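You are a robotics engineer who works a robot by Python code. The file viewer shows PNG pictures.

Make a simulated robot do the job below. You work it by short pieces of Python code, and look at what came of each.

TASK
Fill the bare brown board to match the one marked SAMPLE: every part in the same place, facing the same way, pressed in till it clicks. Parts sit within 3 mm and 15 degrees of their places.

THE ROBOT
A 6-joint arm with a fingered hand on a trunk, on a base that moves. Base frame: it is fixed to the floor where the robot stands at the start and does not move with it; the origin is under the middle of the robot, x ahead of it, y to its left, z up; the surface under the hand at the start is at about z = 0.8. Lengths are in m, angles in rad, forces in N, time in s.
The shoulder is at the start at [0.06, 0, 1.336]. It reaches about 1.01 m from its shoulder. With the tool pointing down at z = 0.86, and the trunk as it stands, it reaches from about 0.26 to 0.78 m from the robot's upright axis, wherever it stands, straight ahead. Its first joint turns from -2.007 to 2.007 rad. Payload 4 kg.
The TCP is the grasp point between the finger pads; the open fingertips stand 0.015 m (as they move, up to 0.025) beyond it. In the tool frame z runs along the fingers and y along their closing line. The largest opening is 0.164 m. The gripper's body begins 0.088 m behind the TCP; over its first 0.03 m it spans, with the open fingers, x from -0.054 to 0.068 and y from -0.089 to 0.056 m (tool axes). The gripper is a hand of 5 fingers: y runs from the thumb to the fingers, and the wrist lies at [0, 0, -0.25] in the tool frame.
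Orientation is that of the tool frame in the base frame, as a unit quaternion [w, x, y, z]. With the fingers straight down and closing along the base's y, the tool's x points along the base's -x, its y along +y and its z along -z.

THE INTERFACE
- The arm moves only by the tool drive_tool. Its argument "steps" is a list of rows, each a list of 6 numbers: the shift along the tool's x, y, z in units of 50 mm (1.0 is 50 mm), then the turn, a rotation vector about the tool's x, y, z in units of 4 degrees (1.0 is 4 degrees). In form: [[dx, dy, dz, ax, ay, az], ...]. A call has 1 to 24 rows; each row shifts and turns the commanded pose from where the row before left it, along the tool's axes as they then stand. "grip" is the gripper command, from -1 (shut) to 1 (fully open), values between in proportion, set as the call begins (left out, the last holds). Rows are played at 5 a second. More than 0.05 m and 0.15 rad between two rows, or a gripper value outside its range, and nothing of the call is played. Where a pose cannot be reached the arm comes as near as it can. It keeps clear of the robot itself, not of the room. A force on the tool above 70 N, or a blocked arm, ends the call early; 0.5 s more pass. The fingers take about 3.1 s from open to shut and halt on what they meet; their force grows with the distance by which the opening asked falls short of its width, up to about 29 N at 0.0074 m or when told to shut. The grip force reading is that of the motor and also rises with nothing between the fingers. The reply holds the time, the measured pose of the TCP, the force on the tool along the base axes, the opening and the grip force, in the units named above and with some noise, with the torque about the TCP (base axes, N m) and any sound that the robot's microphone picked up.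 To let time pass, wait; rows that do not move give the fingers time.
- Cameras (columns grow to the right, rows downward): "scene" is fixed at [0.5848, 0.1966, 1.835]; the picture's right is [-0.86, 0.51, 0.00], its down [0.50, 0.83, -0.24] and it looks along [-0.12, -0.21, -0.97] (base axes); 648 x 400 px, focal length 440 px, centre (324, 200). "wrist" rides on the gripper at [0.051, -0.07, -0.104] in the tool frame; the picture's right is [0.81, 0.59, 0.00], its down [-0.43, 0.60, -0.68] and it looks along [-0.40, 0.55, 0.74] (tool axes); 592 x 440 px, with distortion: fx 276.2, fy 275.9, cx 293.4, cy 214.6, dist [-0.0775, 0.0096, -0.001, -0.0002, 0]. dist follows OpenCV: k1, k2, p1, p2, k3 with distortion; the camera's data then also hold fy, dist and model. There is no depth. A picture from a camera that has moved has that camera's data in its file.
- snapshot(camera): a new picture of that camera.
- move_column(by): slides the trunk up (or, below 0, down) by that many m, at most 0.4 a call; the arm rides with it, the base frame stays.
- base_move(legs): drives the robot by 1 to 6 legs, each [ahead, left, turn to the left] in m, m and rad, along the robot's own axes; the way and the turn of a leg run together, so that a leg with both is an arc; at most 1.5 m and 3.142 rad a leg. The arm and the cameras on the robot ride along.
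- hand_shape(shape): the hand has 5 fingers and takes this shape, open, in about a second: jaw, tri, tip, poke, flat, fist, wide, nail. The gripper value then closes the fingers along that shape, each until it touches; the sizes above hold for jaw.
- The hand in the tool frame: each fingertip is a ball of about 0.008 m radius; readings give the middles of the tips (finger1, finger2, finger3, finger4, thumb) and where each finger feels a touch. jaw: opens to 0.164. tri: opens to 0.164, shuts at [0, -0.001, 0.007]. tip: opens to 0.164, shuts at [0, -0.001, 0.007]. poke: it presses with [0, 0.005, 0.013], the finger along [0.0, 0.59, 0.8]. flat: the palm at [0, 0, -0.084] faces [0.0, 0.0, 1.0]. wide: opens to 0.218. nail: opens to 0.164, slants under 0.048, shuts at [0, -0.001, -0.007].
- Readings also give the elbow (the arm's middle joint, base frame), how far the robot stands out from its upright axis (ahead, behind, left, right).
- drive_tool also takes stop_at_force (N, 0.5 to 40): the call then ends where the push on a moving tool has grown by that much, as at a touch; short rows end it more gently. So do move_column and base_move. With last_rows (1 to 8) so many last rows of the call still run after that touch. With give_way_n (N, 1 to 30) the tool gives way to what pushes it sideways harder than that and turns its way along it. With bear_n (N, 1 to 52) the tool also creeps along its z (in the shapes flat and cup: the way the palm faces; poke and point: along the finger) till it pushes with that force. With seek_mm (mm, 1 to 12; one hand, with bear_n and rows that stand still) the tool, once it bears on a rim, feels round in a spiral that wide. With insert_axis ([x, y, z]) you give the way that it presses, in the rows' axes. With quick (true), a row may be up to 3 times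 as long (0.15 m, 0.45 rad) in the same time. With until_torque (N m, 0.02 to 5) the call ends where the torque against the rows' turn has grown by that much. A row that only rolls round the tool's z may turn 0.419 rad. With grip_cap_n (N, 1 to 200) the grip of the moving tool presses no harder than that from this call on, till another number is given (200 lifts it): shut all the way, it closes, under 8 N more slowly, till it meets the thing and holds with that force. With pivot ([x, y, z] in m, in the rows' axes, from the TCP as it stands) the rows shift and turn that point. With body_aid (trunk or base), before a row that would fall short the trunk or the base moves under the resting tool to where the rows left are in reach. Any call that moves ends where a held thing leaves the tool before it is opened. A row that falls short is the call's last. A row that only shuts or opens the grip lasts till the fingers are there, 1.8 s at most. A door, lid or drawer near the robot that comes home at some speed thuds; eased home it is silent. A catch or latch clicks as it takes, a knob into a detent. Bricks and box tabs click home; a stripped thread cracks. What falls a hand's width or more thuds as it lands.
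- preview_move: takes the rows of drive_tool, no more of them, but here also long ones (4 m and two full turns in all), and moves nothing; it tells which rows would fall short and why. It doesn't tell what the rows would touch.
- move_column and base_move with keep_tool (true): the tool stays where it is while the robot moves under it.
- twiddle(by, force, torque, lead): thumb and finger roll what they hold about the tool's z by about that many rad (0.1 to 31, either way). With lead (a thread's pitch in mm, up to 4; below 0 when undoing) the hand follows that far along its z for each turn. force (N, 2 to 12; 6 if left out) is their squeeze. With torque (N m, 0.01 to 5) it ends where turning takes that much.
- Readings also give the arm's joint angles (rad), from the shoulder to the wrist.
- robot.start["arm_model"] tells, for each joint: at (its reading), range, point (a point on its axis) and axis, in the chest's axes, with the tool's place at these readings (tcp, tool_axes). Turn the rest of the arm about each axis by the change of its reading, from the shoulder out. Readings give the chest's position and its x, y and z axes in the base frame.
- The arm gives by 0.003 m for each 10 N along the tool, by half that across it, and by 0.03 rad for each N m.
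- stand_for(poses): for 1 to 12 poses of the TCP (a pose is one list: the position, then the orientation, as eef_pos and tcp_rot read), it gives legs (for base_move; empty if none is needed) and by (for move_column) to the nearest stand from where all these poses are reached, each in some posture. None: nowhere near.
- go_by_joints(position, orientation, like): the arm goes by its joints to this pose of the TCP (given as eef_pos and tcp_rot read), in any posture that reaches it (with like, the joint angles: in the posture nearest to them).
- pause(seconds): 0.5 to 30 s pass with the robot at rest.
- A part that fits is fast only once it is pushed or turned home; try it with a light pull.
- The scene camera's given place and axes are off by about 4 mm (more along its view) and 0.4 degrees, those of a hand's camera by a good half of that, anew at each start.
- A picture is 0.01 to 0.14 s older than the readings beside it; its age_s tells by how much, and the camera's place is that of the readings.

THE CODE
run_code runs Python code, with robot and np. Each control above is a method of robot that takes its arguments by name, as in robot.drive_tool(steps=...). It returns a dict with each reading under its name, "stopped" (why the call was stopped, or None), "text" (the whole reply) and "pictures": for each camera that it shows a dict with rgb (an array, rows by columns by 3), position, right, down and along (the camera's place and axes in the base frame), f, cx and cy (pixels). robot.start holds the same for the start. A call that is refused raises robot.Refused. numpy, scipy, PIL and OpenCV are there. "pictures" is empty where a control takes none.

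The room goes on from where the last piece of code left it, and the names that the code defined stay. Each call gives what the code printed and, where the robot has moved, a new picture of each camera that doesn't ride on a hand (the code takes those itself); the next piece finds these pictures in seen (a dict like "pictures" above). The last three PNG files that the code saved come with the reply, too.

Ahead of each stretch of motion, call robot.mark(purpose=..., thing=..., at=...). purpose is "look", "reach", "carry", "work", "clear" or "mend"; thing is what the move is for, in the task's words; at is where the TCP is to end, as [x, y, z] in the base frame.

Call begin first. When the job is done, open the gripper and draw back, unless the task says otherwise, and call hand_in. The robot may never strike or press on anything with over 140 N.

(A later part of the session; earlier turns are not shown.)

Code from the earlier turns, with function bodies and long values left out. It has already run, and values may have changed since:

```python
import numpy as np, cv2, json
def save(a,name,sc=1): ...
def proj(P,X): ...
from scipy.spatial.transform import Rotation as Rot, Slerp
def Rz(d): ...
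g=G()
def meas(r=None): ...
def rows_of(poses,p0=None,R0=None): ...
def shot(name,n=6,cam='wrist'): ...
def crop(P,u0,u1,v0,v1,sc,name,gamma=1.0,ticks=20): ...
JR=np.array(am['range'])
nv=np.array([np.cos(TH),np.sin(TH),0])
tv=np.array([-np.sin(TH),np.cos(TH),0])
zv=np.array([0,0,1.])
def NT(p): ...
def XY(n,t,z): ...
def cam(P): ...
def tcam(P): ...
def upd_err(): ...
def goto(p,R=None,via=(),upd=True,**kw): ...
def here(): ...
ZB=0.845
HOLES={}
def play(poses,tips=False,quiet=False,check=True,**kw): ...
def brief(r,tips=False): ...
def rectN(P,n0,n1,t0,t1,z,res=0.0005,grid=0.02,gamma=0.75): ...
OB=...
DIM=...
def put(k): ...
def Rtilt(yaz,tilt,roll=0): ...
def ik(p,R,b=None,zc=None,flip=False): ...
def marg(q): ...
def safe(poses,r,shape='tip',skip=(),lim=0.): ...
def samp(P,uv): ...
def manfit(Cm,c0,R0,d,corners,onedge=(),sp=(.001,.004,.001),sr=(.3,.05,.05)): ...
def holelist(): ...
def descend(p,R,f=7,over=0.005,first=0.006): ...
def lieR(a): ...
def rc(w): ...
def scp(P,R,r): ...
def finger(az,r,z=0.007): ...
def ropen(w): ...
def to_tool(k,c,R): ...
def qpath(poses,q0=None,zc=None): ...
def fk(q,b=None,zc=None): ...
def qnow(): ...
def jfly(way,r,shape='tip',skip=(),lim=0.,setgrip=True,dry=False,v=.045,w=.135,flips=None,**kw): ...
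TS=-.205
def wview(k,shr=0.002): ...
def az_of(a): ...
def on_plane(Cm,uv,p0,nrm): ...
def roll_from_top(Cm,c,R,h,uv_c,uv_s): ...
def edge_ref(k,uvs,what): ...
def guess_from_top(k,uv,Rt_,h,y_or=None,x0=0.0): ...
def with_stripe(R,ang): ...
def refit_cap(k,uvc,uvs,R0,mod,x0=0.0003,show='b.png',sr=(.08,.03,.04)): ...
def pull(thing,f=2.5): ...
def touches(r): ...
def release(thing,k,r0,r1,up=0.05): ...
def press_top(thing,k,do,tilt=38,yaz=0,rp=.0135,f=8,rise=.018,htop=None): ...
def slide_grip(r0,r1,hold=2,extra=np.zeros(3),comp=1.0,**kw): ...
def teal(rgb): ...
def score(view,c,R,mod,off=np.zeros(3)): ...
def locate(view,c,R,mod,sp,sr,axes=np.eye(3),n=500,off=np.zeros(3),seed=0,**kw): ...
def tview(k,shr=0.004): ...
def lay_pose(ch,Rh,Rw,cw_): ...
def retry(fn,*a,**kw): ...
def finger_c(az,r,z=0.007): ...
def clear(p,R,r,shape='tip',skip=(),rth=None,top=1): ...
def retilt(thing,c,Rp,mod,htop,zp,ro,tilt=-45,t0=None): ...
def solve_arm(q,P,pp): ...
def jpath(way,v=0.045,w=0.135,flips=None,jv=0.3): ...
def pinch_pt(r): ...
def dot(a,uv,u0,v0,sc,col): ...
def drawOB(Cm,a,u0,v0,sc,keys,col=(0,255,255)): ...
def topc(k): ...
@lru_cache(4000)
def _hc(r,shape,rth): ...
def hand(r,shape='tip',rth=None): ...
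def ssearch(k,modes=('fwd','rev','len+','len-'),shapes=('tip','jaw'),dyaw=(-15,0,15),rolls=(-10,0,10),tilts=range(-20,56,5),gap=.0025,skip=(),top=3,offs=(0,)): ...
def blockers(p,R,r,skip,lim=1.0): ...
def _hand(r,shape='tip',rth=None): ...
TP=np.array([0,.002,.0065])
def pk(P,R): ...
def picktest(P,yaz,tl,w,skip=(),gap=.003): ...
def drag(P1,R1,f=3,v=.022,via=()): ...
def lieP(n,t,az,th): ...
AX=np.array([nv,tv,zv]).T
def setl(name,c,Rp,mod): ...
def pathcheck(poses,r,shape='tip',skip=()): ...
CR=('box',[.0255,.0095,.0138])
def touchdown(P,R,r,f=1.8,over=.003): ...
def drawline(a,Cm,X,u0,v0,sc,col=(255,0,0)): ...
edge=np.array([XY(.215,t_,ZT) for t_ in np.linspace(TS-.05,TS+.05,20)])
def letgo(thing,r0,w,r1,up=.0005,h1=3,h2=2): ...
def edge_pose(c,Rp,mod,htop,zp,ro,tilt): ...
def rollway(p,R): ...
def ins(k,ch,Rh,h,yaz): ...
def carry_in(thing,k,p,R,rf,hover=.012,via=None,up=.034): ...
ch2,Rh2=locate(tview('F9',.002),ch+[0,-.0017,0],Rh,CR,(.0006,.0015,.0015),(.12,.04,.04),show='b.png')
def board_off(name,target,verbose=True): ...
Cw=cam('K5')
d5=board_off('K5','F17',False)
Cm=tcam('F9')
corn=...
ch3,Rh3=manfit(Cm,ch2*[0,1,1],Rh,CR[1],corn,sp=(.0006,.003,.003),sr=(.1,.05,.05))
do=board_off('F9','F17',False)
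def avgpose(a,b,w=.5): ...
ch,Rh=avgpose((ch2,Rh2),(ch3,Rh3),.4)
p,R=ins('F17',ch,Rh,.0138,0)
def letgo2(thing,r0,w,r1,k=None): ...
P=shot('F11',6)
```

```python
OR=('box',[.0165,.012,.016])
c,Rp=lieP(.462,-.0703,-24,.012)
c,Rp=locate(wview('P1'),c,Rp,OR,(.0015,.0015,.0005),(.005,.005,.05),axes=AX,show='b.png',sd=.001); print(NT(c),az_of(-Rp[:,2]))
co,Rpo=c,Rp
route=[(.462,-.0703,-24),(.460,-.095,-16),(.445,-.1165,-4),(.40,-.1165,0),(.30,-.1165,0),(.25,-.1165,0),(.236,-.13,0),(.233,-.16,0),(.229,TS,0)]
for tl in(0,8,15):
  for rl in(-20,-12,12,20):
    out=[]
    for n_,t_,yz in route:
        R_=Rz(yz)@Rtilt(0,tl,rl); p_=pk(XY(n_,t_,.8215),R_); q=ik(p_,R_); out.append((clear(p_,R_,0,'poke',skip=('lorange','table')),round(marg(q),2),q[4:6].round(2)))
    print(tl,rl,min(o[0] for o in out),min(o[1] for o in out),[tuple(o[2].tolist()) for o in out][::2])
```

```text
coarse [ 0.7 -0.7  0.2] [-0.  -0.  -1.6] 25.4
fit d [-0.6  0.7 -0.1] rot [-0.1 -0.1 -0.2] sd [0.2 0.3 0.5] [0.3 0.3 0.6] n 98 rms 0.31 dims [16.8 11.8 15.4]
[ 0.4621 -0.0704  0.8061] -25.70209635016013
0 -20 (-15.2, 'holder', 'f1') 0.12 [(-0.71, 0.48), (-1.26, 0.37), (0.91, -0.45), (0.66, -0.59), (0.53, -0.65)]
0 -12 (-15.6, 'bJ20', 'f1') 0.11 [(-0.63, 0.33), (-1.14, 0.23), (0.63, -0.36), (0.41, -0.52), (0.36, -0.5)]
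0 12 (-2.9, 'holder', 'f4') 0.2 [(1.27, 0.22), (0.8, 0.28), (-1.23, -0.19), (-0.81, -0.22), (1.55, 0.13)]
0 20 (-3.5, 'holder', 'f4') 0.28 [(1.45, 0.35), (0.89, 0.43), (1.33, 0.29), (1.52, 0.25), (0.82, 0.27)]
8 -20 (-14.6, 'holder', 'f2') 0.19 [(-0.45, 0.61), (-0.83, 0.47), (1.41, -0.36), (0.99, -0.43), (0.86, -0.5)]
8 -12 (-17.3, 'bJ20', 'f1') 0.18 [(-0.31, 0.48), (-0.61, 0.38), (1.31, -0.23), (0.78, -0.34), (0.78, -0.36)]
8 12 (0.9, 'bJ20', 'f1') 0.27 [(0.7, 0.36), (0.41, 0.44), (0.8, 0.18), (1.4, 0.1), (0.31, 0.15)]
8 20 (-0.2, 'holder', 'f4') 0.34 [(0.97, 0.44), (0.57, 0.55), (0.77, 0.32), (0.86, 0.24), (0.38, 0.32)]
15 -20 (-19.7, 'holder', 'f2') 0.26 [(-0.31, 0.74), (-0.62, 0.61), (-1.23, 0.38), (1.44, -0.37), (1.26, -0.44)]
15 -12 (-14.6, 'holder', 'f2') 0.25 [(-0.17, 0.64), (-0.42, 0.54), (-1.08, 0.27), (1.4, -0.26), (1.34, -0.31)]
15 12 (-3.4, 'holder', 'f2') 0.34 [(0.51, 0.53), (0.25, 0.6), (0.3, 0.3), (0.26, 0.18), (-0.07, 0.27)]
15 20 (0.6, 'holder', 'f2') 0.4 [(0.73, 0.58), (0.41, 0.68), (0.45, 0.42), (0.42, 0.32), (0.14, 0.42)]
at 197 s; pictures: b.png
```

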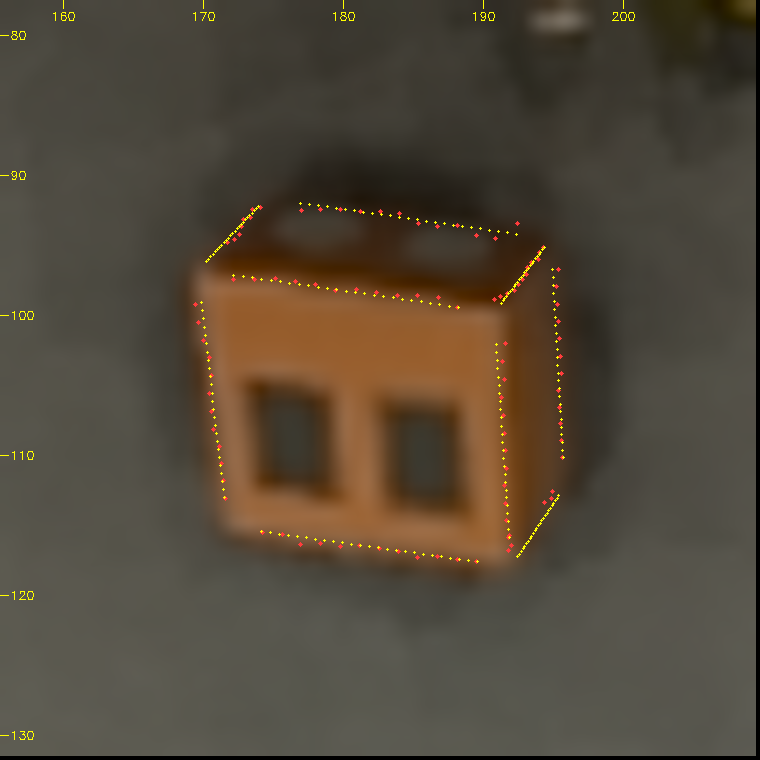

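```python
OR=('box',[.0168,.0118,.0156]); setl('orange',co,Rpo,OR)
route=[(.4621,-.0704,0),(.470,-.095,14),(.466,-.1165,25.7),(.43,-.1165,25.7),(.38,-.1165,25.7),(.30,-.1165,25.7),(.255,-.1165,25.7),(.237,-.128,25.7),(.233,-.16,25.7),(.229,TS,25.7)]
for n_,t_,yz in route:
    L=[]
    for tl in range(-20,21,5):
        for rl in range(0,21,4):
            R_=Rtilt(yz,tl,rl); p_=pk(XY(n_,t_,.8215),R_); q=ik(p_,R_); cl=clear(p_,R_,0,'poke',skip=('lorange','table'))
            if marg(q)>.08: L.append((min(cl[0],6)-.12*rl-.03*abs(tl),tl,rl,cl,q[3:6].round(2).tolist()))
    L.sort(key=lambda x:-x[0]); print(n_,t_,[x[1:] for x in L[:2]])
```

```text
0.4621 -0.0704 [(5, 0, (6.3, 'holder', 'th'), [1.87, -0.03, 0.28]), (10, 0, (9.2, 'holder', 'th'), [1.79, -0.04, 0.41])]
0.47 -0.095 [(0, 0, (8.1, 'holder', 'f1'), [1.9, 0.0, 0.17]), (5, 0, (10.4, 'sJ20', 'f3'), [1.84, -0.11, 0.3])]
0.466 -0.1165 [(10, 0, (7.0, 'holder', 'f1'), [1.78, -0.25, 0.4]), (0, 4, (5.9, 'holder', 'f1'), [1.87, 0.23, 0.24])]
0.43 -0.1165 [(10, 8, (5.9, 'holder', 'f1'), [1.82, -0.0, 0.43]), (15, 8, (6.1, 'holder', 'f1'), [1.76, -0.09, 0.54])]
0.38 -0.1165 [(-5, 12, (5.8, 'holder', 'f2'), [2.06, 1.03, 0.24]), (-5, 16, (6.9, 'holder', 'f2'), [2.02, 0.86, 0.32])]
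0.3 -0.1165 [(-5, 12, (5.8, 'holder', 'f2'), [2.25, -1.41, -0.19]), (-5, 16, (6.9, 'holder', 'f2'), [2.2, 1.28, 0.23])]
0.255 -0.1165 [(-20, 0, (7.5, 'lgrF', 'th'), [2.46, -0.54, -0.68]), (-15, 4, (6.0, 'bJ20', 'f2'), [2.43, -0.57, -0.51])]
0.237 -0.128 [(-5, 0, (7.1, 'holder', 'f2'), [2.45, -0.17, -0.45]), (-10, 0, (10.9, 'holder', 'f2'), [2.47, -0.31, -0.54])]
0.233 -0.16 [(0, 0, (12.8, 'holder', 'f2'), [2.41, 0.0, -0.33]), (-5, 0, (17.5, 'holder', 'f2'), [2.42, -0.21, -0.4])]
0.229 -0.205 [(0, 0, (21.5, 'plate', 'th'), [2.35, 0.0, -0.26]), (-5, 0, (21.5, 'plate', 'th'), [2.36, -0.28, -0.31])]
at 197 s; pictures: none, as the robot has not moved
```

```python
R=Rtilt(0,6); Pc=XY(.4628,-.0692,.8118+.0095)
robot.mark(purpose='reach',thing='orange terminal',at=list(pk(Pc,R)))
pw=XY(.44,-.07,.905)
r=jfly([(here()+XY(0,-.001,.03),g.R),(XY(.34,.02,.925),Rtilt(0,22)),(pw,R)],.040,setgrip=False,lim=-4,skip=('holder',))
r=robot.hand_shape(shape='poke'); g.last=r; brief(r)
r=jfly([(pk(Pc+[0,0,.03],R),R),(pk(Pc+[0,0,.007],R),R)],0,'poke',skip=('lorange',),setgrip=False,v=.025)
P=shot('O1',4); a=crop(P,220,380,110,250,5,None,.7,10); drawOB(cam('O1'),a,220,110,5,['lorange','holder']); save(a,'a.png')
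```

```text
clearance 6.1 ('bF17', 'f3') 0 / 8
t 199.2 ntz [ 0.4391 -0.0702  0.9068] err [-0.8 -0.5  1.8] deg [-0.  -0.1  0. ] F [0.2, -0.5, -0.4] w 0.0635 gf 0.0 stop 
t 200.8 ntz [ 0.4389 -0.07    0.9069] err [-0.2  0.1  0.1] deg [-0.1 -0.2  0.1] F [0.8, -0.1, -0.7] w 0.0001 gf 0.1 stop 
clearance 10.1 ('holder', 'th') 4 / 5
t 202.2 ntz [ 0.4619 -0.0689  0.8353] err [0.2 0.4 0.3] deg [-0.1 -0.   0.1] F [0.4, 0.2, -0.2] w 0.0001 gf 0.0 stop
at 202 s; pictures: scene, a.png
```

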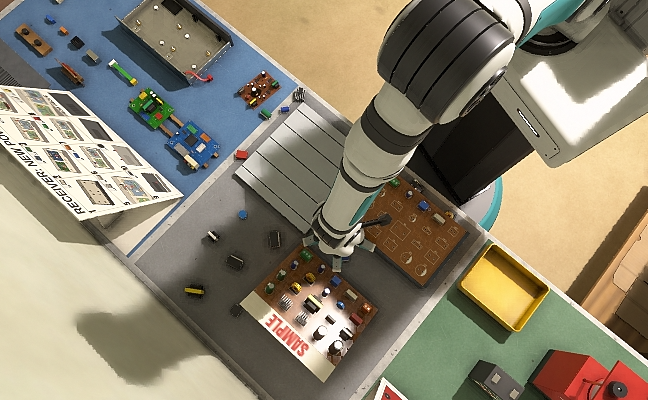

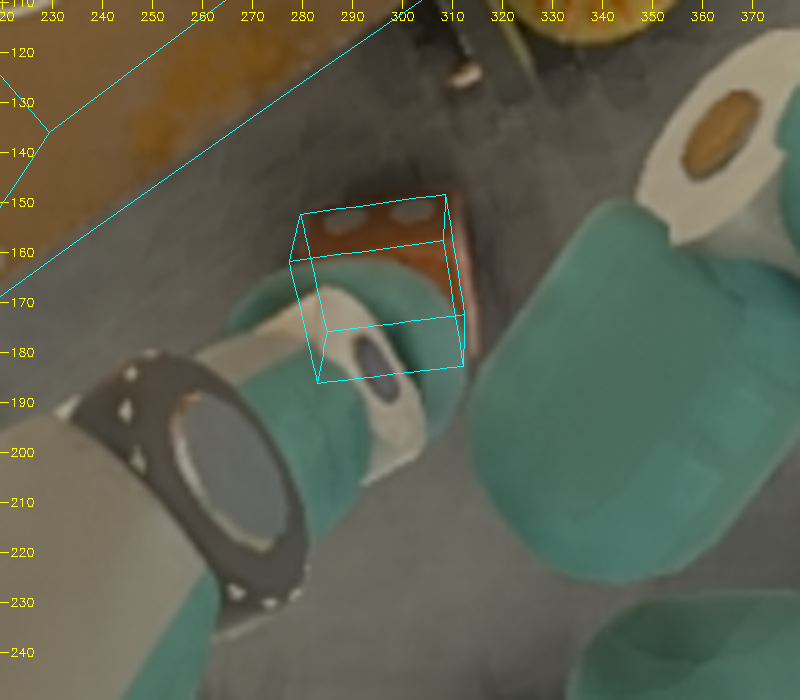

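```python
def poke_down(P,R,over=.005):
    r=goto(pk(np.array(P)-[0,0,over],R),R,v=.003,stop_at_force=2,upd=False); g.R=R; print('tip',NT(meas()[0]+R@TP)); return r
def drag(route,f=3,v=.024,lim=0,dry=False,first=.0016):
    upd_err(); z=(here()+g.R@TP)[2]-(first if g.last['wrist_force'][2]<1.5 else 0)
    way=[(pk(XY(n_,t_,z),R_),R_) for n_,t_,R_ in route]
    ps=jpath(way,v,.11); safe(ps,0,'poke',tuple(k for k in OB if k[0]=='l')+('table',),lim)
    if dry: print(robot.preview_move(steps=rows_of(ps[:24]))['text'][:200],len(ps),np.array([NT(a+g.e+b@TP) for a,b in ps]).round(4),[round(az_of(b[:,1])) for a,b in ps]); return
    Rm=ps[len(ps)//2][1]; dn=(Rm.T@np.array([0,0,-1.])).round(4).tolist()
    return play(ps,bear_n=f,insert_axis=dn)
r=poke_down(XY(.4626,-.068,.8213),R)
robot.mark(purpose='carry',thing='orange terminal',at=list(XY(.228,TS,.828)))
r=drag([(.469,-.093,Rtilt(14,4,0)),(.464,-.117,Rtilt(25.7,6,4)),(.43,-.119,Rtilt(25.7,6,11))],v=.016)
P=shot('O2',4); a=crop(P,200,400,90,270,4,None,.7,10); drawOB(cam('O2'),a,200,90,4,['plate','holder']); save(a,'a.png')
```

```text
t 203.6 ntz [ 0.4632 -0.0705  0.8281] err [ 1.8 -1.1 -7.2] deg [-0.1 -0.   0.1] F [-0.5, 0.0, 0.4] w 0.0001 gf 0.1 stop stopped in row 5: the force on the tool changed by as much a
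tip [ 0.4645 -0.0705  0.8214]
clearance 4.0 ('holder', 'f1') 5 / 8
t 205.7 ntz [ 0.4274 -0.1202  0.826 ] err [-2.  -0.1 -0.4] deg [-0.4 -0.1 -0.1] F [-0.3, 0.5, 0.0] w 0.0001 gf 0.1 stop
at 206 s; pictures: scene, a.png
```

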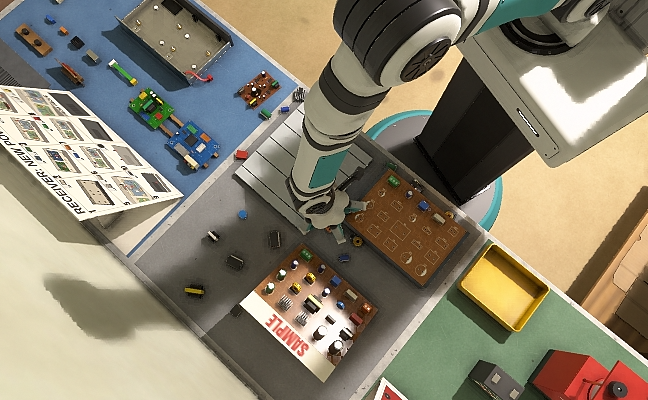

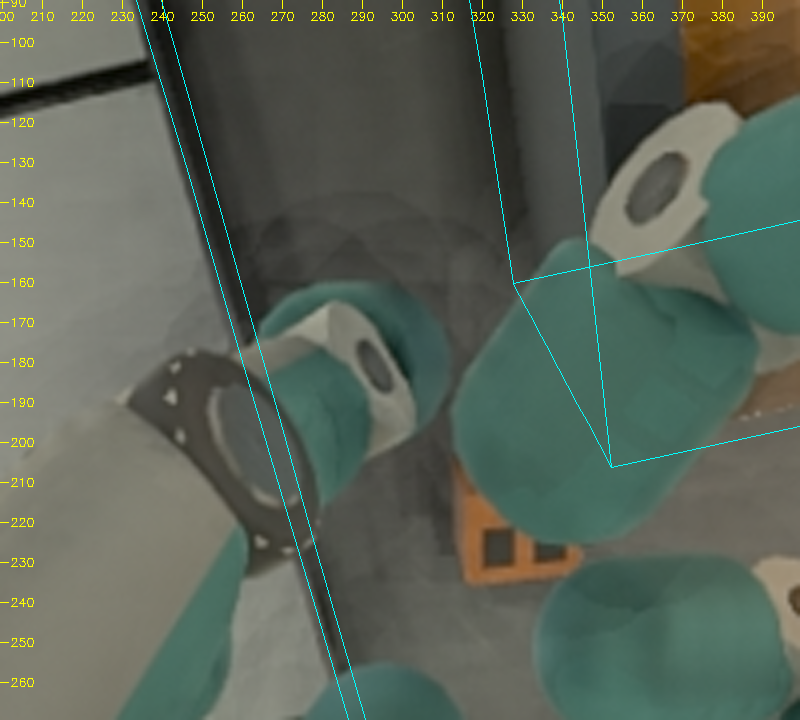

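```python
a=rectN(cam('O2'),.43,.50,-.145,-.075,.8118,res=.0001,grid=.01); save(a,'a.png')
print(r['text'])
```

```text
t: 205.7
eef_pos: [0.4437, 0.0162, 0.826]
tcp_rot: [-0.106, 0.398, 0.911, -0.013]
wrist_force: [-0.3, 0.5, 0.0]
moment: [-0.03, -0.01, -0.02]
width: 0.0001
grasp_force: 0.1
shape: poke
fingertips: [[0.0245, -0.0082, -0.0322], [0.0162, 0.0218, -0.0317], [-0.0151, 0.0215, -0.0319], [-0.0257, -0.0076, -0.0323], [-0.0001, -0.0001, 0.007]]
joint angles: [-0.037, 1.1, 0.0, 1.847, 0.18, 0.403, -0.883]
elbow: [0.3737, -0.0016, 1.4627]
joints allow a turn about the tool's z of: [3.84, -2.094]
trunk travel left (down, up): [-0.864, 0.126]
robot x, y, heading: [-0.013, -0.0121, 0.0]
stands out: [0.561, 0.326, 0.308, 0.308]
chest position: [-0.0138, -0.0139, 1.3367]
chest axes: [[1.0, -0.0001, -0.0018], [0.0001, 1.0, -0.001], [0.0018, 0.0009, 1.0]]
at 206 s; pictures: a.png
```

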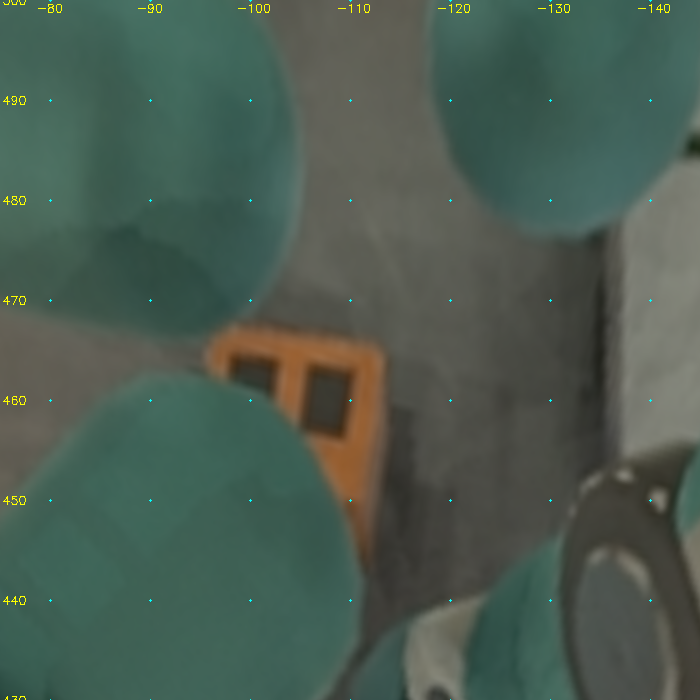

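```python
co,Rpo=lieP(.459,-.1043,-6,.0118); setl('orange',co,Rpo,OR)
rt=[(.459,-.1043),(.452,-.117),(.43,-.119),(.38,-.119),(.30,-.119),(.255,-.119),(.237,-.13),(.233,-.16),(.229,TS)]
for yz in(45,60,75,90):
  for tl in(-10,-15,-20):
    out=[]
    for n_,t_ in rt:
        R_=Rtilt(yz,tl); p_=pk(XY(n_,t_,.8215),R_); q=ik(p_,R_); out.append((clear(p_,R_,0,'poke',skip=('lorange','table')),round(marg(q),2),q[4:6].round(2)))
    print(yz,tl,min(o[0] for o in out),min(o[1] for o in out),[tuple(o[2].tolist()) for o in out][::2])
```

```text
45 -10 (-1.6, 'holder', 'f1') 0.13 [(1.56, 0.15), (-1.31, -0.16), (-0.51, -0.35), (-0.42, -0.44), (-0.66, -0.28)]
45 -15 (-3.2, 'holder', 'f1') 0.14 [(-1.33, -0.24), (-1.2, -0.26), (-0.68, -0.42), (-0.61, -0.47), (-0.95, -0.31)]
45 -20 (-5.5, 'holder', 'f1') 0.16 [(-1.25, -0.34), (-1.19, -0.36), (-0.83, -0.48), (-0.8, -0.49), (-1.21, -0.36)]
60 -10 (-3.2, 'bJ20', 'f2') 0.16 [(1.17, 0.18), (1.4, 0.17), (-0.65, -0.29), (-0.5, -0.37), (-0.81, -0.22)]
60 -15 (-0.4, 'holder', 'f1') 0.05 [(1.38, 0.26), (1.51, 0.26), (-0.9, -0.34), (-0.75, -0.37), (-1.24, -0.25)]
60 -20 (-0.3, 'holder', 'f1') -0.03 [(1.46, 0.35), (1.53, 0.35), (-1.1, -0.39), (-1.01, -0.39), (-1.57, -0.3)]
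75 -10 (-0.4, 'bJ20', 'f2') -0.02 [(0.88, 0.23), (1.04, 0.2), (-0.83, -0.23), (-0.57, -0.3), (-1.0, -0.17)]
75 -15 (4.6, 'bJ20', 'f2') -0.07 [(1.03, 0.31), (1.12, 0.29), (-1.18, -0.27), (-0.93, -0.29), (1.54, 0.2)]
75 -20 (6.0, 'plate', 'th') -0.1 [(1.09, 0.39), (1.14, 0.38), (-1.45, -0.32), (-1.29, -0.3), (1.18, 0.27)]
90 -10 (4.9, 'bJ20', 'f3') -0.1 [(0.66, 0.28), (0.76, 0.24), (-1.06, -0.18), (-0.64, -0.23), (-1.25, -0.12)]
90 -15 (6.5, 'plate', 'th') -0.06 [(0.76, 0.36), (0.82, 0.33), (-1.54, -0.22), (-1.15, -0.21), (1.13, 0.17)]
90 -20 (5.8, 'plate', 'th') -0.04 [(0.81, 0.46), (0.84, 0.43), (1.3, 0.29), (1.5, 0.25), (0.81, 0.27)]
at 206 s; pictures: none, as the robot has not moved
```

```python
print(JR)
def nflips(way,q0=None,neg=None):
    q=qnow() if q0 is None else q0; fl=[]
    for p_,R_ in way:
        o=[(f,ik(np.array(p_),R_,flip=f)) for f in(False,True)]; o=[x for x in o if marg(x[1])>0] or o
        f,q=min(o,key=(lambda x:np.abs(x[1]-q)[4:].sum()) if neg is None else (lambda x:x[1][5]*(1 if neg else -1))); fl.append(f)
    return fl
R=Rtilt(88,-15); Pc=XY(.4585,-.1035,.8213)
way=[(pk(XY(.44,-.115,.848),Rtilt(45,-2,3)),Rtilt(45,-2,3)),(pk(Pc+[0,0,.022],R),R),(pk(Pc+[0,0,.006],R),R)]
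fl=[False,True,True]; print([ik(a,b,flip=f).round(2) for (a,b),f in zip(way,fl)])
robot.mark(purpose='mend',thing='orange terminal',at=list(pk(Pc,R)))
ps=jfly(way,0,'poke',flips=fl,dry=True); print(g.Qr.round(2)[:,4:])
```

```text
[[-1.9548  1.9548]
 [-0.3142  2.7053]
 [ 0.      0.    ]
 [ 0.0349  2.5656]
 [-2.8623  2.8623]
 [-1.4137  1.4137]
 [-3.002   3.002 ]]
[array([-0.05,  0.99,  0.  ,  2.  ,  0.31,  0.19, -1.35]), array([ 0.03,  1.05,  0.  ,  1.9 , -2.39, -0.37,  0.53]), array([ 0.03,  1.09,  0.  ,  1.87, -2.36, -0.36,  0.51])]
clearance 5.5 ('lorange', 'th') 13 / 14
every row is in reach
fingertips at the last pose, as now bent (base frame): [[0.447, 0.017, 0.862], [0.448, 0.047, 0.87], [0.479, 0.056, 0.87], [0.497, 0.031, 0.863], [0.467, 0.041, 0.827]] 14
[[ 0.2   0.38 -0.97]
 [ 0.24  0.31 -1.1 ]
 [ 0.28  0.24 -1.25]
 [ 0.19  0.17 -1.26]
 [-0.08  0.11 -1.08]
 [-0.38  0.05 -0.87]
 [-0.67 -0.02 -0.67]
 [-0.97 -0.08 -0.46]
 [-1.26 -0.14 -0.25]
 [-1.56 -0.2  -0.05]
 [-1.85 -0.26  0.16]
 [-2.15 -0.32  0.37]
 [-2.37 -0.36  0.52]
 [-2.36 -0.36  0.51]]
at 206 s; pictures: scene
```

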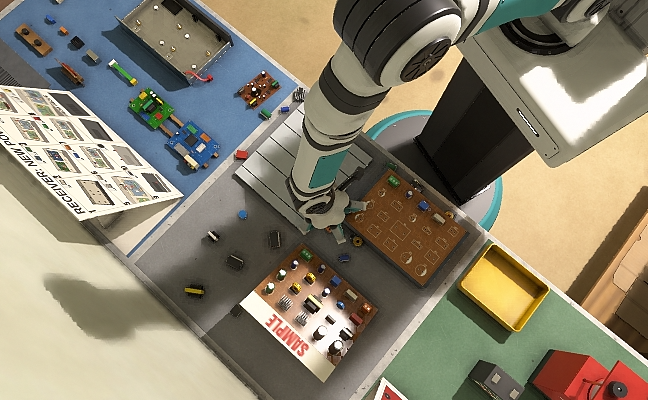

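```python
r=jfly(way,0,'poke',flips=fl,setgrip=False); print(r['joint angles'])
P=shot('O3',6); a=crop(P,220,380,110,250,5,None,.7,10); drawOB(cam('O3'),a,220,110,5,['lorange','plate']); save(a,'a.png')
c,Rp=locate(wview('O3'),co,Rpo,OR,(.0015,.0015,.0005),(.005,.005,.05),axes=AX,show='b.png'); print(NT(c),az_of(-Rp[:,2]),NT(here()+g.R@TP))
```

```text
clearance 5.5 ('lorange', 'th') 13 / 14
t 209.1 ntz [ 0.4579 -0.1066  0.834 ] err [-0.6  0.4  0.9] deg [-0.  -0.1  0.1] F [1.0, 0.2, 0.9] w 0.0001 gf 0.0 stop 
[0.021, 1.08, 0.0, 1.883, -2.34, -0.353, 0.496]
coarse [1.  2.2 0.4] [ 0.1 -0.2 -2.7] 17.0
fit d [-0.3 -0.3  0. ] rot [-0.2 -0.  -0.9] sd [0.2 0.3 0.4] [0.4 0.3 0.5] n 71 rms 0.46 dims [16.8 11.8 15.6]
[ 0.4597 -0.1023  0.8064] -9.633147632911697 [ 0.4581 -0.103   0.8282]
at 209 s; pictures: scene, a.png, b.png
```

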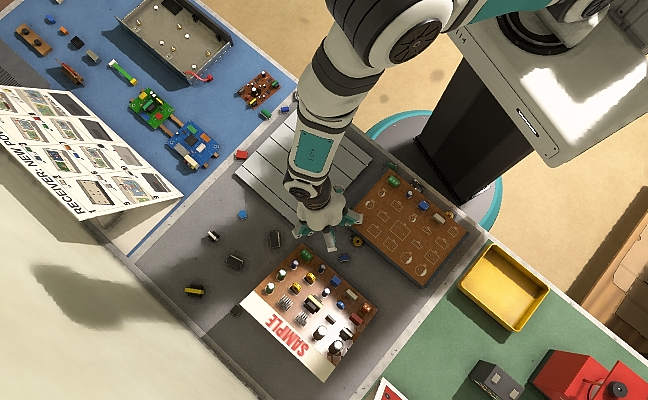

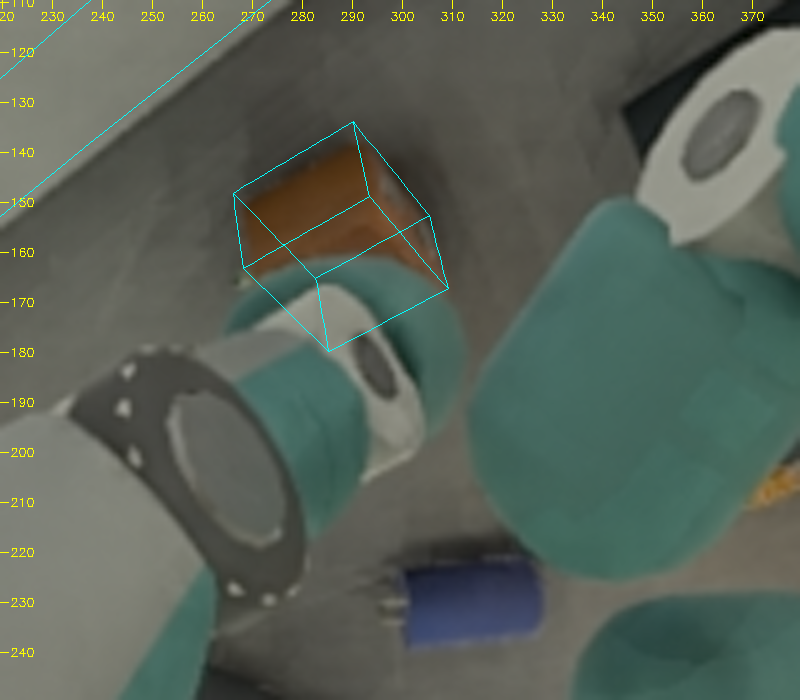

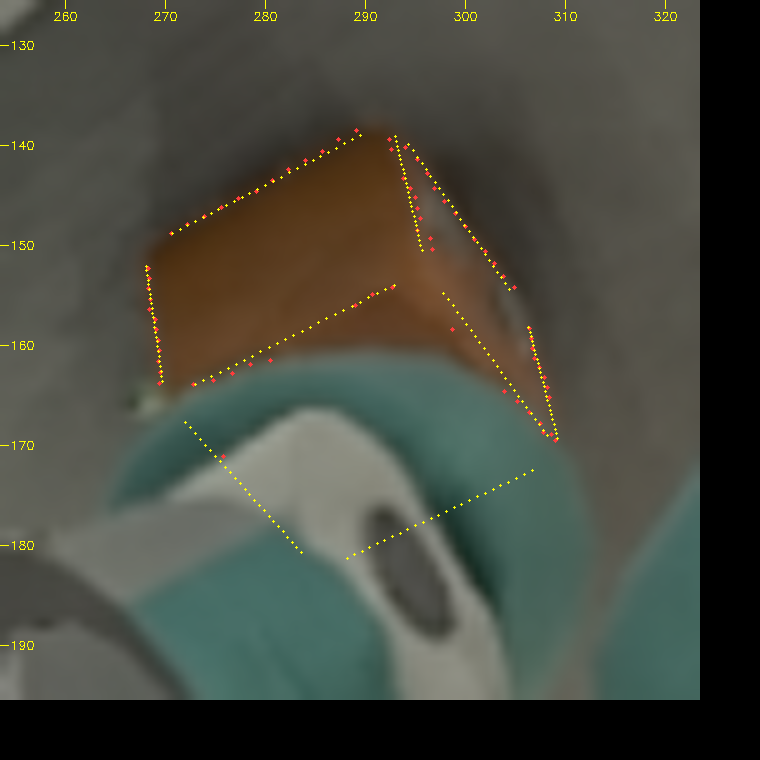

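```python
def drag(route,f=3.5,v=.024,lim=0,dry=False,first=.0018):
    upd_err(); d=(first if g.last['wrist_force'][2]<1.5 else 0); z=(here()+g.R@TP)[2]
    way=[(pk(XY(n_,t_,z),R_),R_) for n_,t_,R_ in route]
    ps=jpath(way,v,.11,flips=nflips(way)); ps=[(a-[0,0,d],b) for a,b in ([(g.p,g.R)]*(2 if d else 0)+ps)]
    safe(ps,0,'poke',tuple(k for k in OB if k[0]=='l')+('table',),lim)
    if dry: print(robot.preview_move(steps=rows_of(ps[:24]))['text'][:200],len(ps),g.Qr.round(2)[::3]); return
    Rm=ps[len(ps)//2][1]; dn=(Rm.T@np.array([0,0,-1.])).round(4).tolist()
    return play(ps,bear_n=f,insert_axis=dn)
r=goto(pk(XY(.4597,-.103,.8245),R),R,v=.004)
r=poke_down(XY(.4597,-.103,.8213),R)
robot.mark(purpose='carry',thing='orange terminal',at=list(XY(.228,TS,.828)))
R1=Rtilt(97,-15)
r=drag([(.456,-.116,Rtilt(93,-15)),(.44,-.1195,R1),(.36,-.1195,R1)],v=.018); print(r['joint angles'])
P=shot('O4',4); a=crop(P,200,400,90,270,4,None,.7,10); drawOB(cam('O4'),a,200,90,4,['plate','holder']); save(a,'a.png')
```

```text
t 210.0 ntz [ 0.4586 -0.1061  0.8298] err [-1.1  0.2 -0.5] deg [-0.  -0.2 -0.1] F [1.1, 0.5, -0.2] w 0.0001 gf 0.1 stop 
t 211.2 ntz [ 0.4591 -0.106   0.828 ] err [ 0.4  0.2 -1.8] deg [ 0.  -0.3 -0.1] F [-0.1, 0.3, -0.1] w 0.0001 gf 0.0 stop stopped in row 4: the force on the tool changed by as much a
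    touch: [-, -, -, -, [0.0007, -0.0006, 0.0148]]
tip [ 0.4592 -0.1024  0.8222]
clearance 5.3 ('plate', 'th') 5 / 10
t 213.7 ntz [ 0.3616 -0.1237  0.8265] err [ 1.3 -0.2  0.3] deg [ 0.  -0.3 -0.4] F [0.7, -0.1, 4.6] w 0.0001 gf 0.1 stop 
    touch: [-, -, -, -, [-0.0042, 0.002, 0.0146]]
[0.141, 1.063, 0.0, 2.082, -2.11, -0.258, -0.031]
at 214 s; pictures: scene, a.png
```

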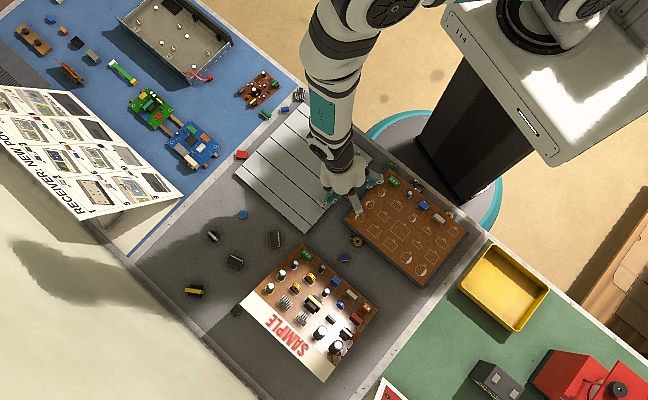

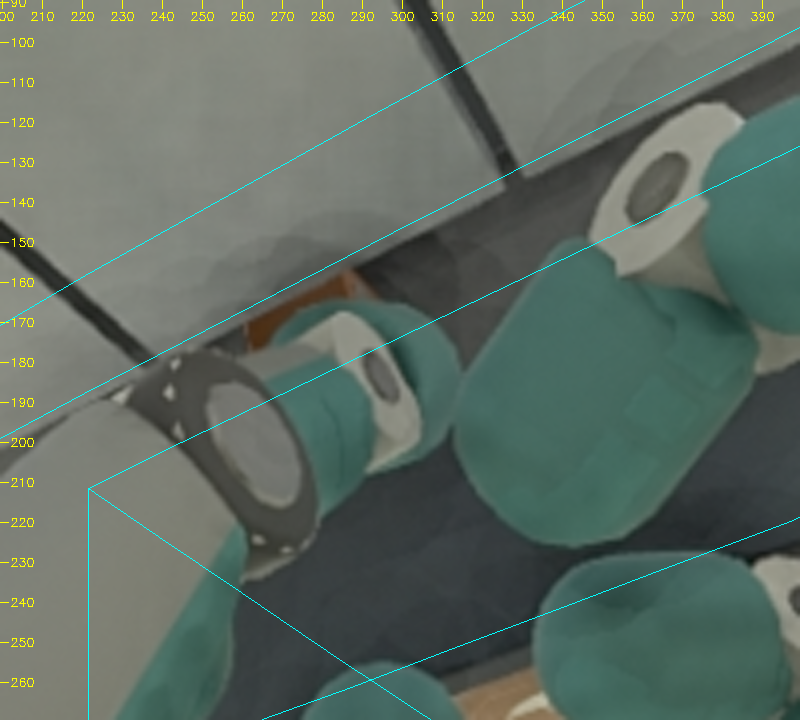

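```python
tp=here()+g.R@TP; Cw=cam('O4')
for uv in[(261.8,171),(286.5,157.5)]:
    print(NT(on_plane(Cw,uv,XY(0,NT(tp)[1]-.0084,0),tv))-NT(tp))
a=crop(P,245,325,140,200,10,None,.6,5)
OB['lorange']=(XY(NT(tp)[0],NT(tp)[1],.806),lieR(nv),np.array(OR[1])/2); drawOB(Cw,a,245,140,10,['lorange']); save(a,'a.png')
```

```text
[ 0.0156 -0.0084 -0.0145]
[ 0.0004 -0.0084 -0.0151]
at 214 s; pictures: a.png
```

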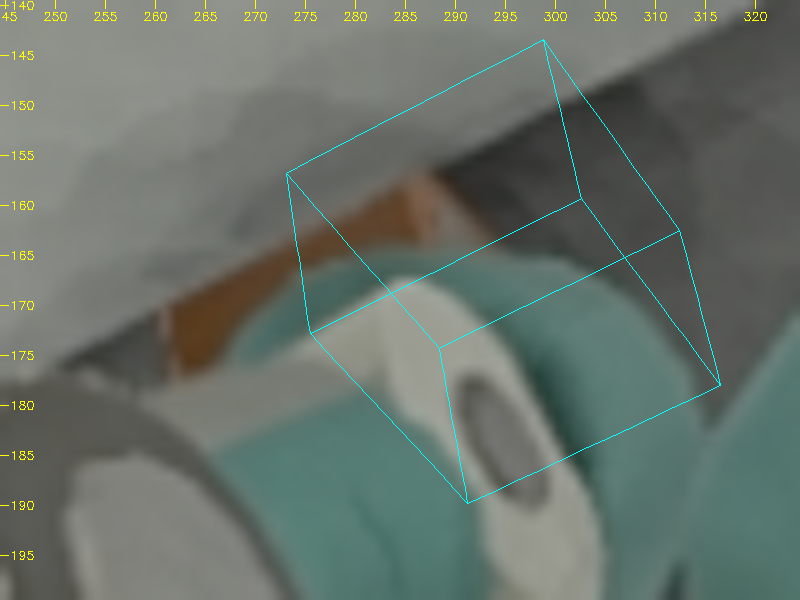

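```python
upd_err(); tp=NT(here()+g.R@TP); print(tp)
robot.mark(purpose='mend',thing='orange terminal',at=list(here()+XY(.01,0,0)))
r=goto(here()+XY(.0095,0,.003),via=[(here()+[0,0,.0045],g.R)],v=.006)
r=poke_down(here()+g.R@TP-[0,0,.002],g.R,over=.004)
P=shot('O5',4); a=crop(P,245,325,140,200,8,None,.6,5)
robot.mark(purpose='carry',thing='orange terminal',at=list(XY(.228,TS,.828)))
r=drag([(.30,-.1195,R1)],v=.011,f=3); print(r['joint angles'])
P=shot('O6',4); b=crop(P,245,325,140,200,8,None,.6,5); save(np.hstack([a,b]),'a.png')
```

```text
[ 0.3612 -0.1201  0.8207]
t 215.1 ntz [ 0.3689 -0.1233  0.8295] err [-2.2 -0.3  0. ] deg [-0.  -0.1 -0.2] F [-1.0, -1.2, 3.2] w 0.0001 gf 0.1 stop 
    touch: [-, -, -, -, [-0.0019, -0.0022, 0.0163]]
t 216.2 ntz [ 0.3693 -0.1231  0.8291] err [-1.9 -0.  -0.4] deg [-0.  -0.1 -0.2] F [-0.7, -0.3, 0.0] w 0.0001 gf 0.1 stop stopped in row 3: the force on the tool changed by as much a
    touch: [-, -, -, -, [-0.0015, -0.0017, 0.016]]
tip [ 0.3688 -0.1195  0.8233]
clearance 6.2 ('plate', 'th') 3 / 10
t 218.6 ntz [ 0.3011 -0.1241  0.8226] err [ 0.9 -0.7 -4.7] deg [-0.  -0.1 -0.2] F [0.1, -0.6, -0.7] w 0.0001 gf 0.0 stop 
[0.225, 1.07, 0.0, 2.206, -1.684, -0.209, -0.553]
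at 219 s; pictures: scene, a.png
```

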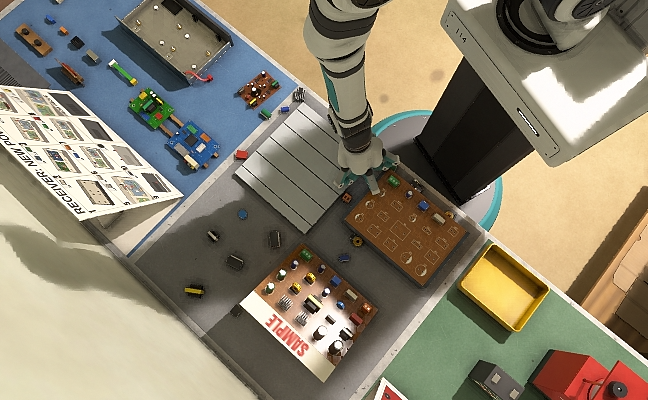

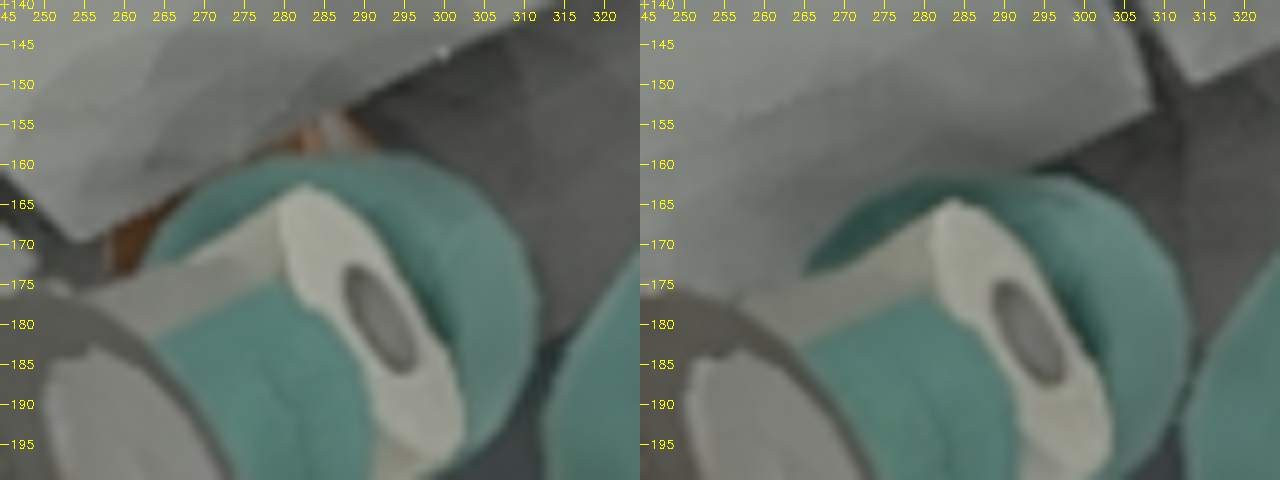

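```python
S=shot('S2',6,'scene'); a=rectN(cam('S2'),.33,.42,-.16,-.08,.8118,res=.00015,grid=.01)
b=rectN(cam('O6'),.33,.42,-.16,-.08,.8118,res=.00015,grid=.01); save(np.hstack([a,b]),'a.png')
```

```text
at 219 s; pictures: a.png
```

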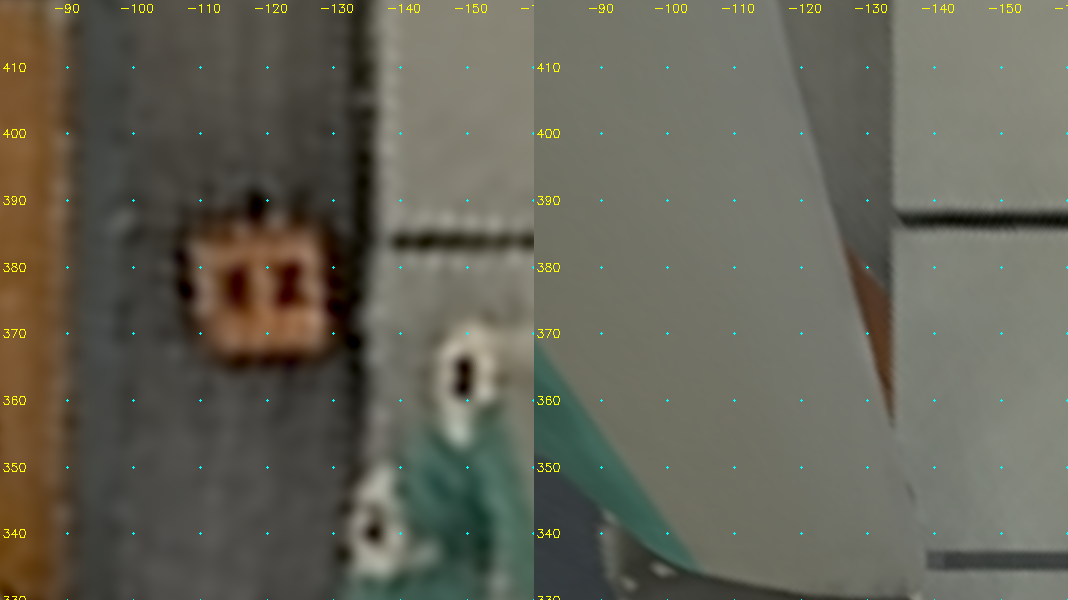

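```python
upd_err(); R=Rtilt(95,-15); co,Rpo=lieP(.378,-.118,2,.0118); setl('orange',co,Rpo,OR)
Pc=XY(.380,-.1187,.8213); robot.mark(purpose='mend',thing='orange terminal',at=list(pk(Pc,R)))
way=[(pk(XY(.335,-.1195,.833),R),R),(pk(Pc+[0,0,.0075],R),R)]
r=jfly(way,0,'poke',flips=nflips(way),setgrip=False,v=.025)
P=shot('O7',6)
c,Rp=locate(wview('O7'),co,Rpo,OR,(.0015,.0015,.0005),(.005,.005,.05),axes=AX,show='b.png',mask=lambda L:L[:,1]>-.001); print(NT(c),az_of(-Rp[:,2]),NT(here()+g.R@TP))
```

```text
clearance 5.8 ('plate', 'th') 0 / 5
t 219.9 ntz [ 0.3801 -0.1219  0.8345] err [-0.3  0.3 -0.1] deg [-0.2  0.2  0. ] F [-0.8, 0.2, 0.2] w 0.0001 gf 0.1 stop 
coarse [-0.9  0.6  0.1] [ 0.1 -0.1  1.8] 23.4
fit d [-0.3 -0.6  0.3] rot [-0.1 -0.1  0.7] sd [0.2 0.5 0.6] [0.3 0.3 0.9] n 33 rms 0.38 dims [16.8 11.8 15.6]
[ 0.3768 -0.118   0.8063] 4.460515074283489 [ 0.3798 -0.1183  0.8287]
at 220 s; pictures: scene, b.png
```

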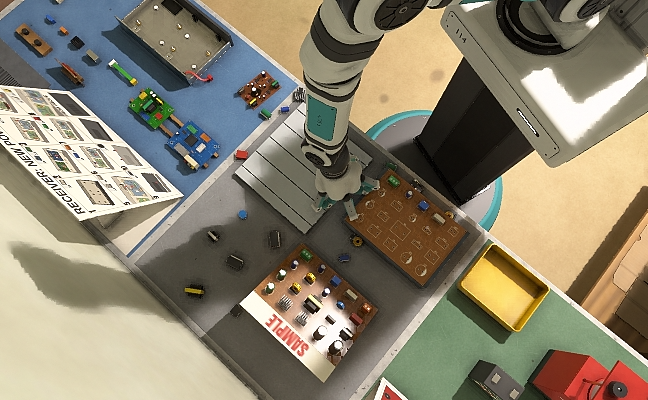

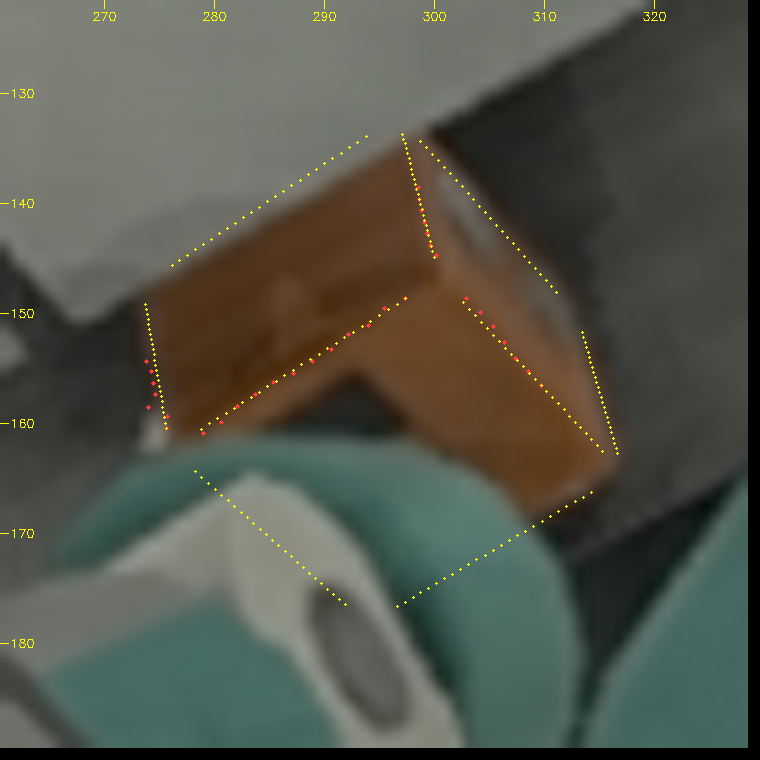

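```python
r=poke_down(XY(.3793,-.1185,.8213),R)
P=shot('O8',4); a=crop(P,250,330,130,200,8,None,.6,5)
robot.mark(purpose='carry',thing='orange terminal',at=list(XY(.228,TS,.828)))
R1=Rtilt(91,-15)
r=drag([(.30,-.1195,R1)],v=.012,f=3); print(r['joint angles'])
P=shot('O9',4); b=crop(P,250,330,130,200,8,None,.6,5); save(np.hstack([a,b]),'a.png')
```

```text
t 221.4 ntz [ 0.3797 -0.1215  0.826 ] err [-0.5  0.3 -8.5] deg [-0.1  0.1  0. ] F [-0.4, 0.2, 2.1] w 0.0001 gf 0.1 stop stopped in row 5: the force on the tool changed by as much a
    touch: [-, -, -, -, [0.0008, 0.0, 0.0153]]
tip [ 0.3794 -0.1179  0.8202]
clearance 5.2 ('plate', 'th') 8 / 9
t 223.8 ntz [ 0.2993 -0.1244  0.8281] err [-0.3 -1.5  2.1] deg [ 0.1 -0.2  0.2] F [1.7, -1.9, 2.3] w 0.0001 gf 0.1 stop 
    touch: [-, -, -, -, [0.0043, 0.0002, 0.0158]]
[0.239, 1.056, 0.0, 2.229, -1.552, -0.222, -0.607]
at 224 s; pictures: scene, a.png
```

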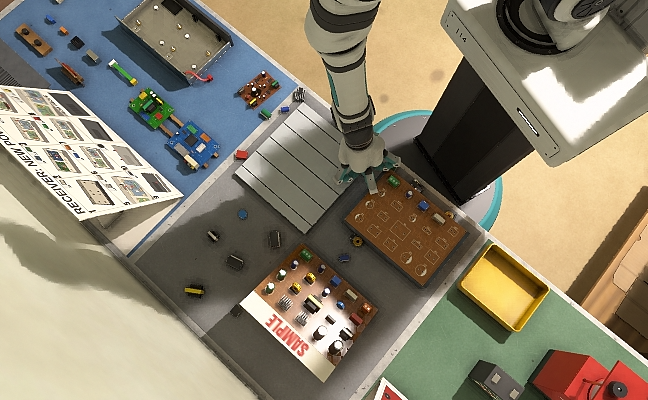

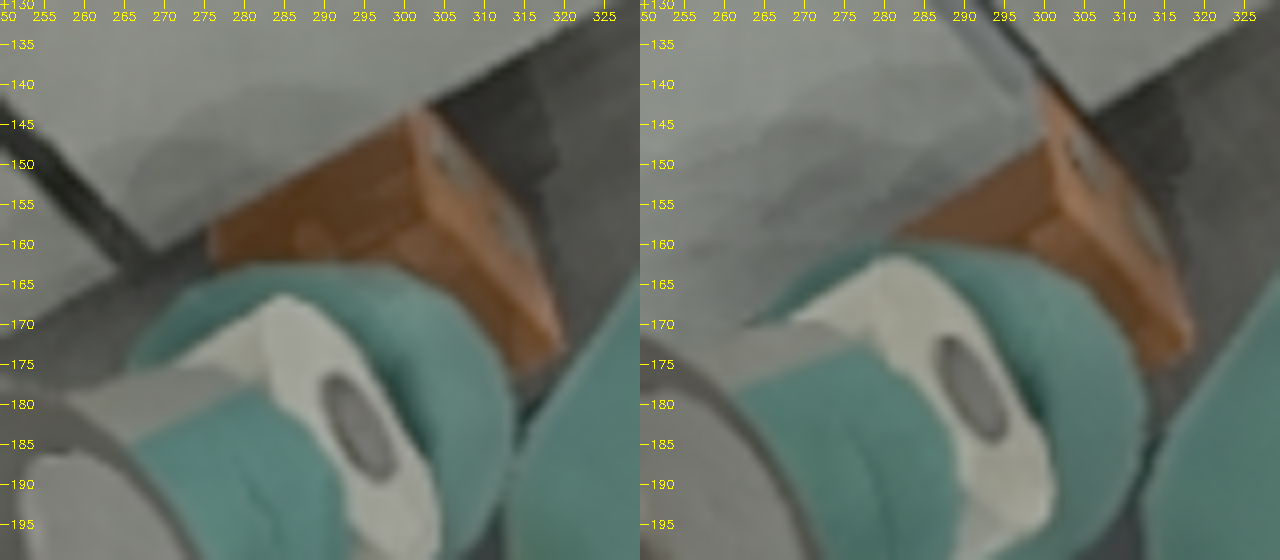

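```python
r=drag([(.262,-.119,R1),(.243,-.121,R1),(.2365,-.133,Rtilt(91,-14)),(.234,-.16,Rtilt(91,-13)),(.2315,TS,Rtilt(91,-12))],v=.012,f=3); print(r['joint angles'])
P=shot('O10',4); b=crop(P,230,370,110,230,6,None,.6,10); drawline(b,cam('O10'),edge,230,110,6); save(b,'a.png')
```

```text
clearance 6.2 ('plate', 'th') 0 / 14
t 227.2 ntz [ 0.231  -0.2063  0.8292] err [-1.2  1.7  0.9] deg [ 0.3 -0.3 -0.3] F [0.0, -0.4, 3.7] w 0.0001 gf 0.0 stop 
    touch: [-, -, -, -, [0.0046, 0.0003, 0.0157]]
[0.565, 1.045, 0.0, 2.253, -1.606, -0.136, -0.866]
at 227 s; pictures: scene, a.png
```

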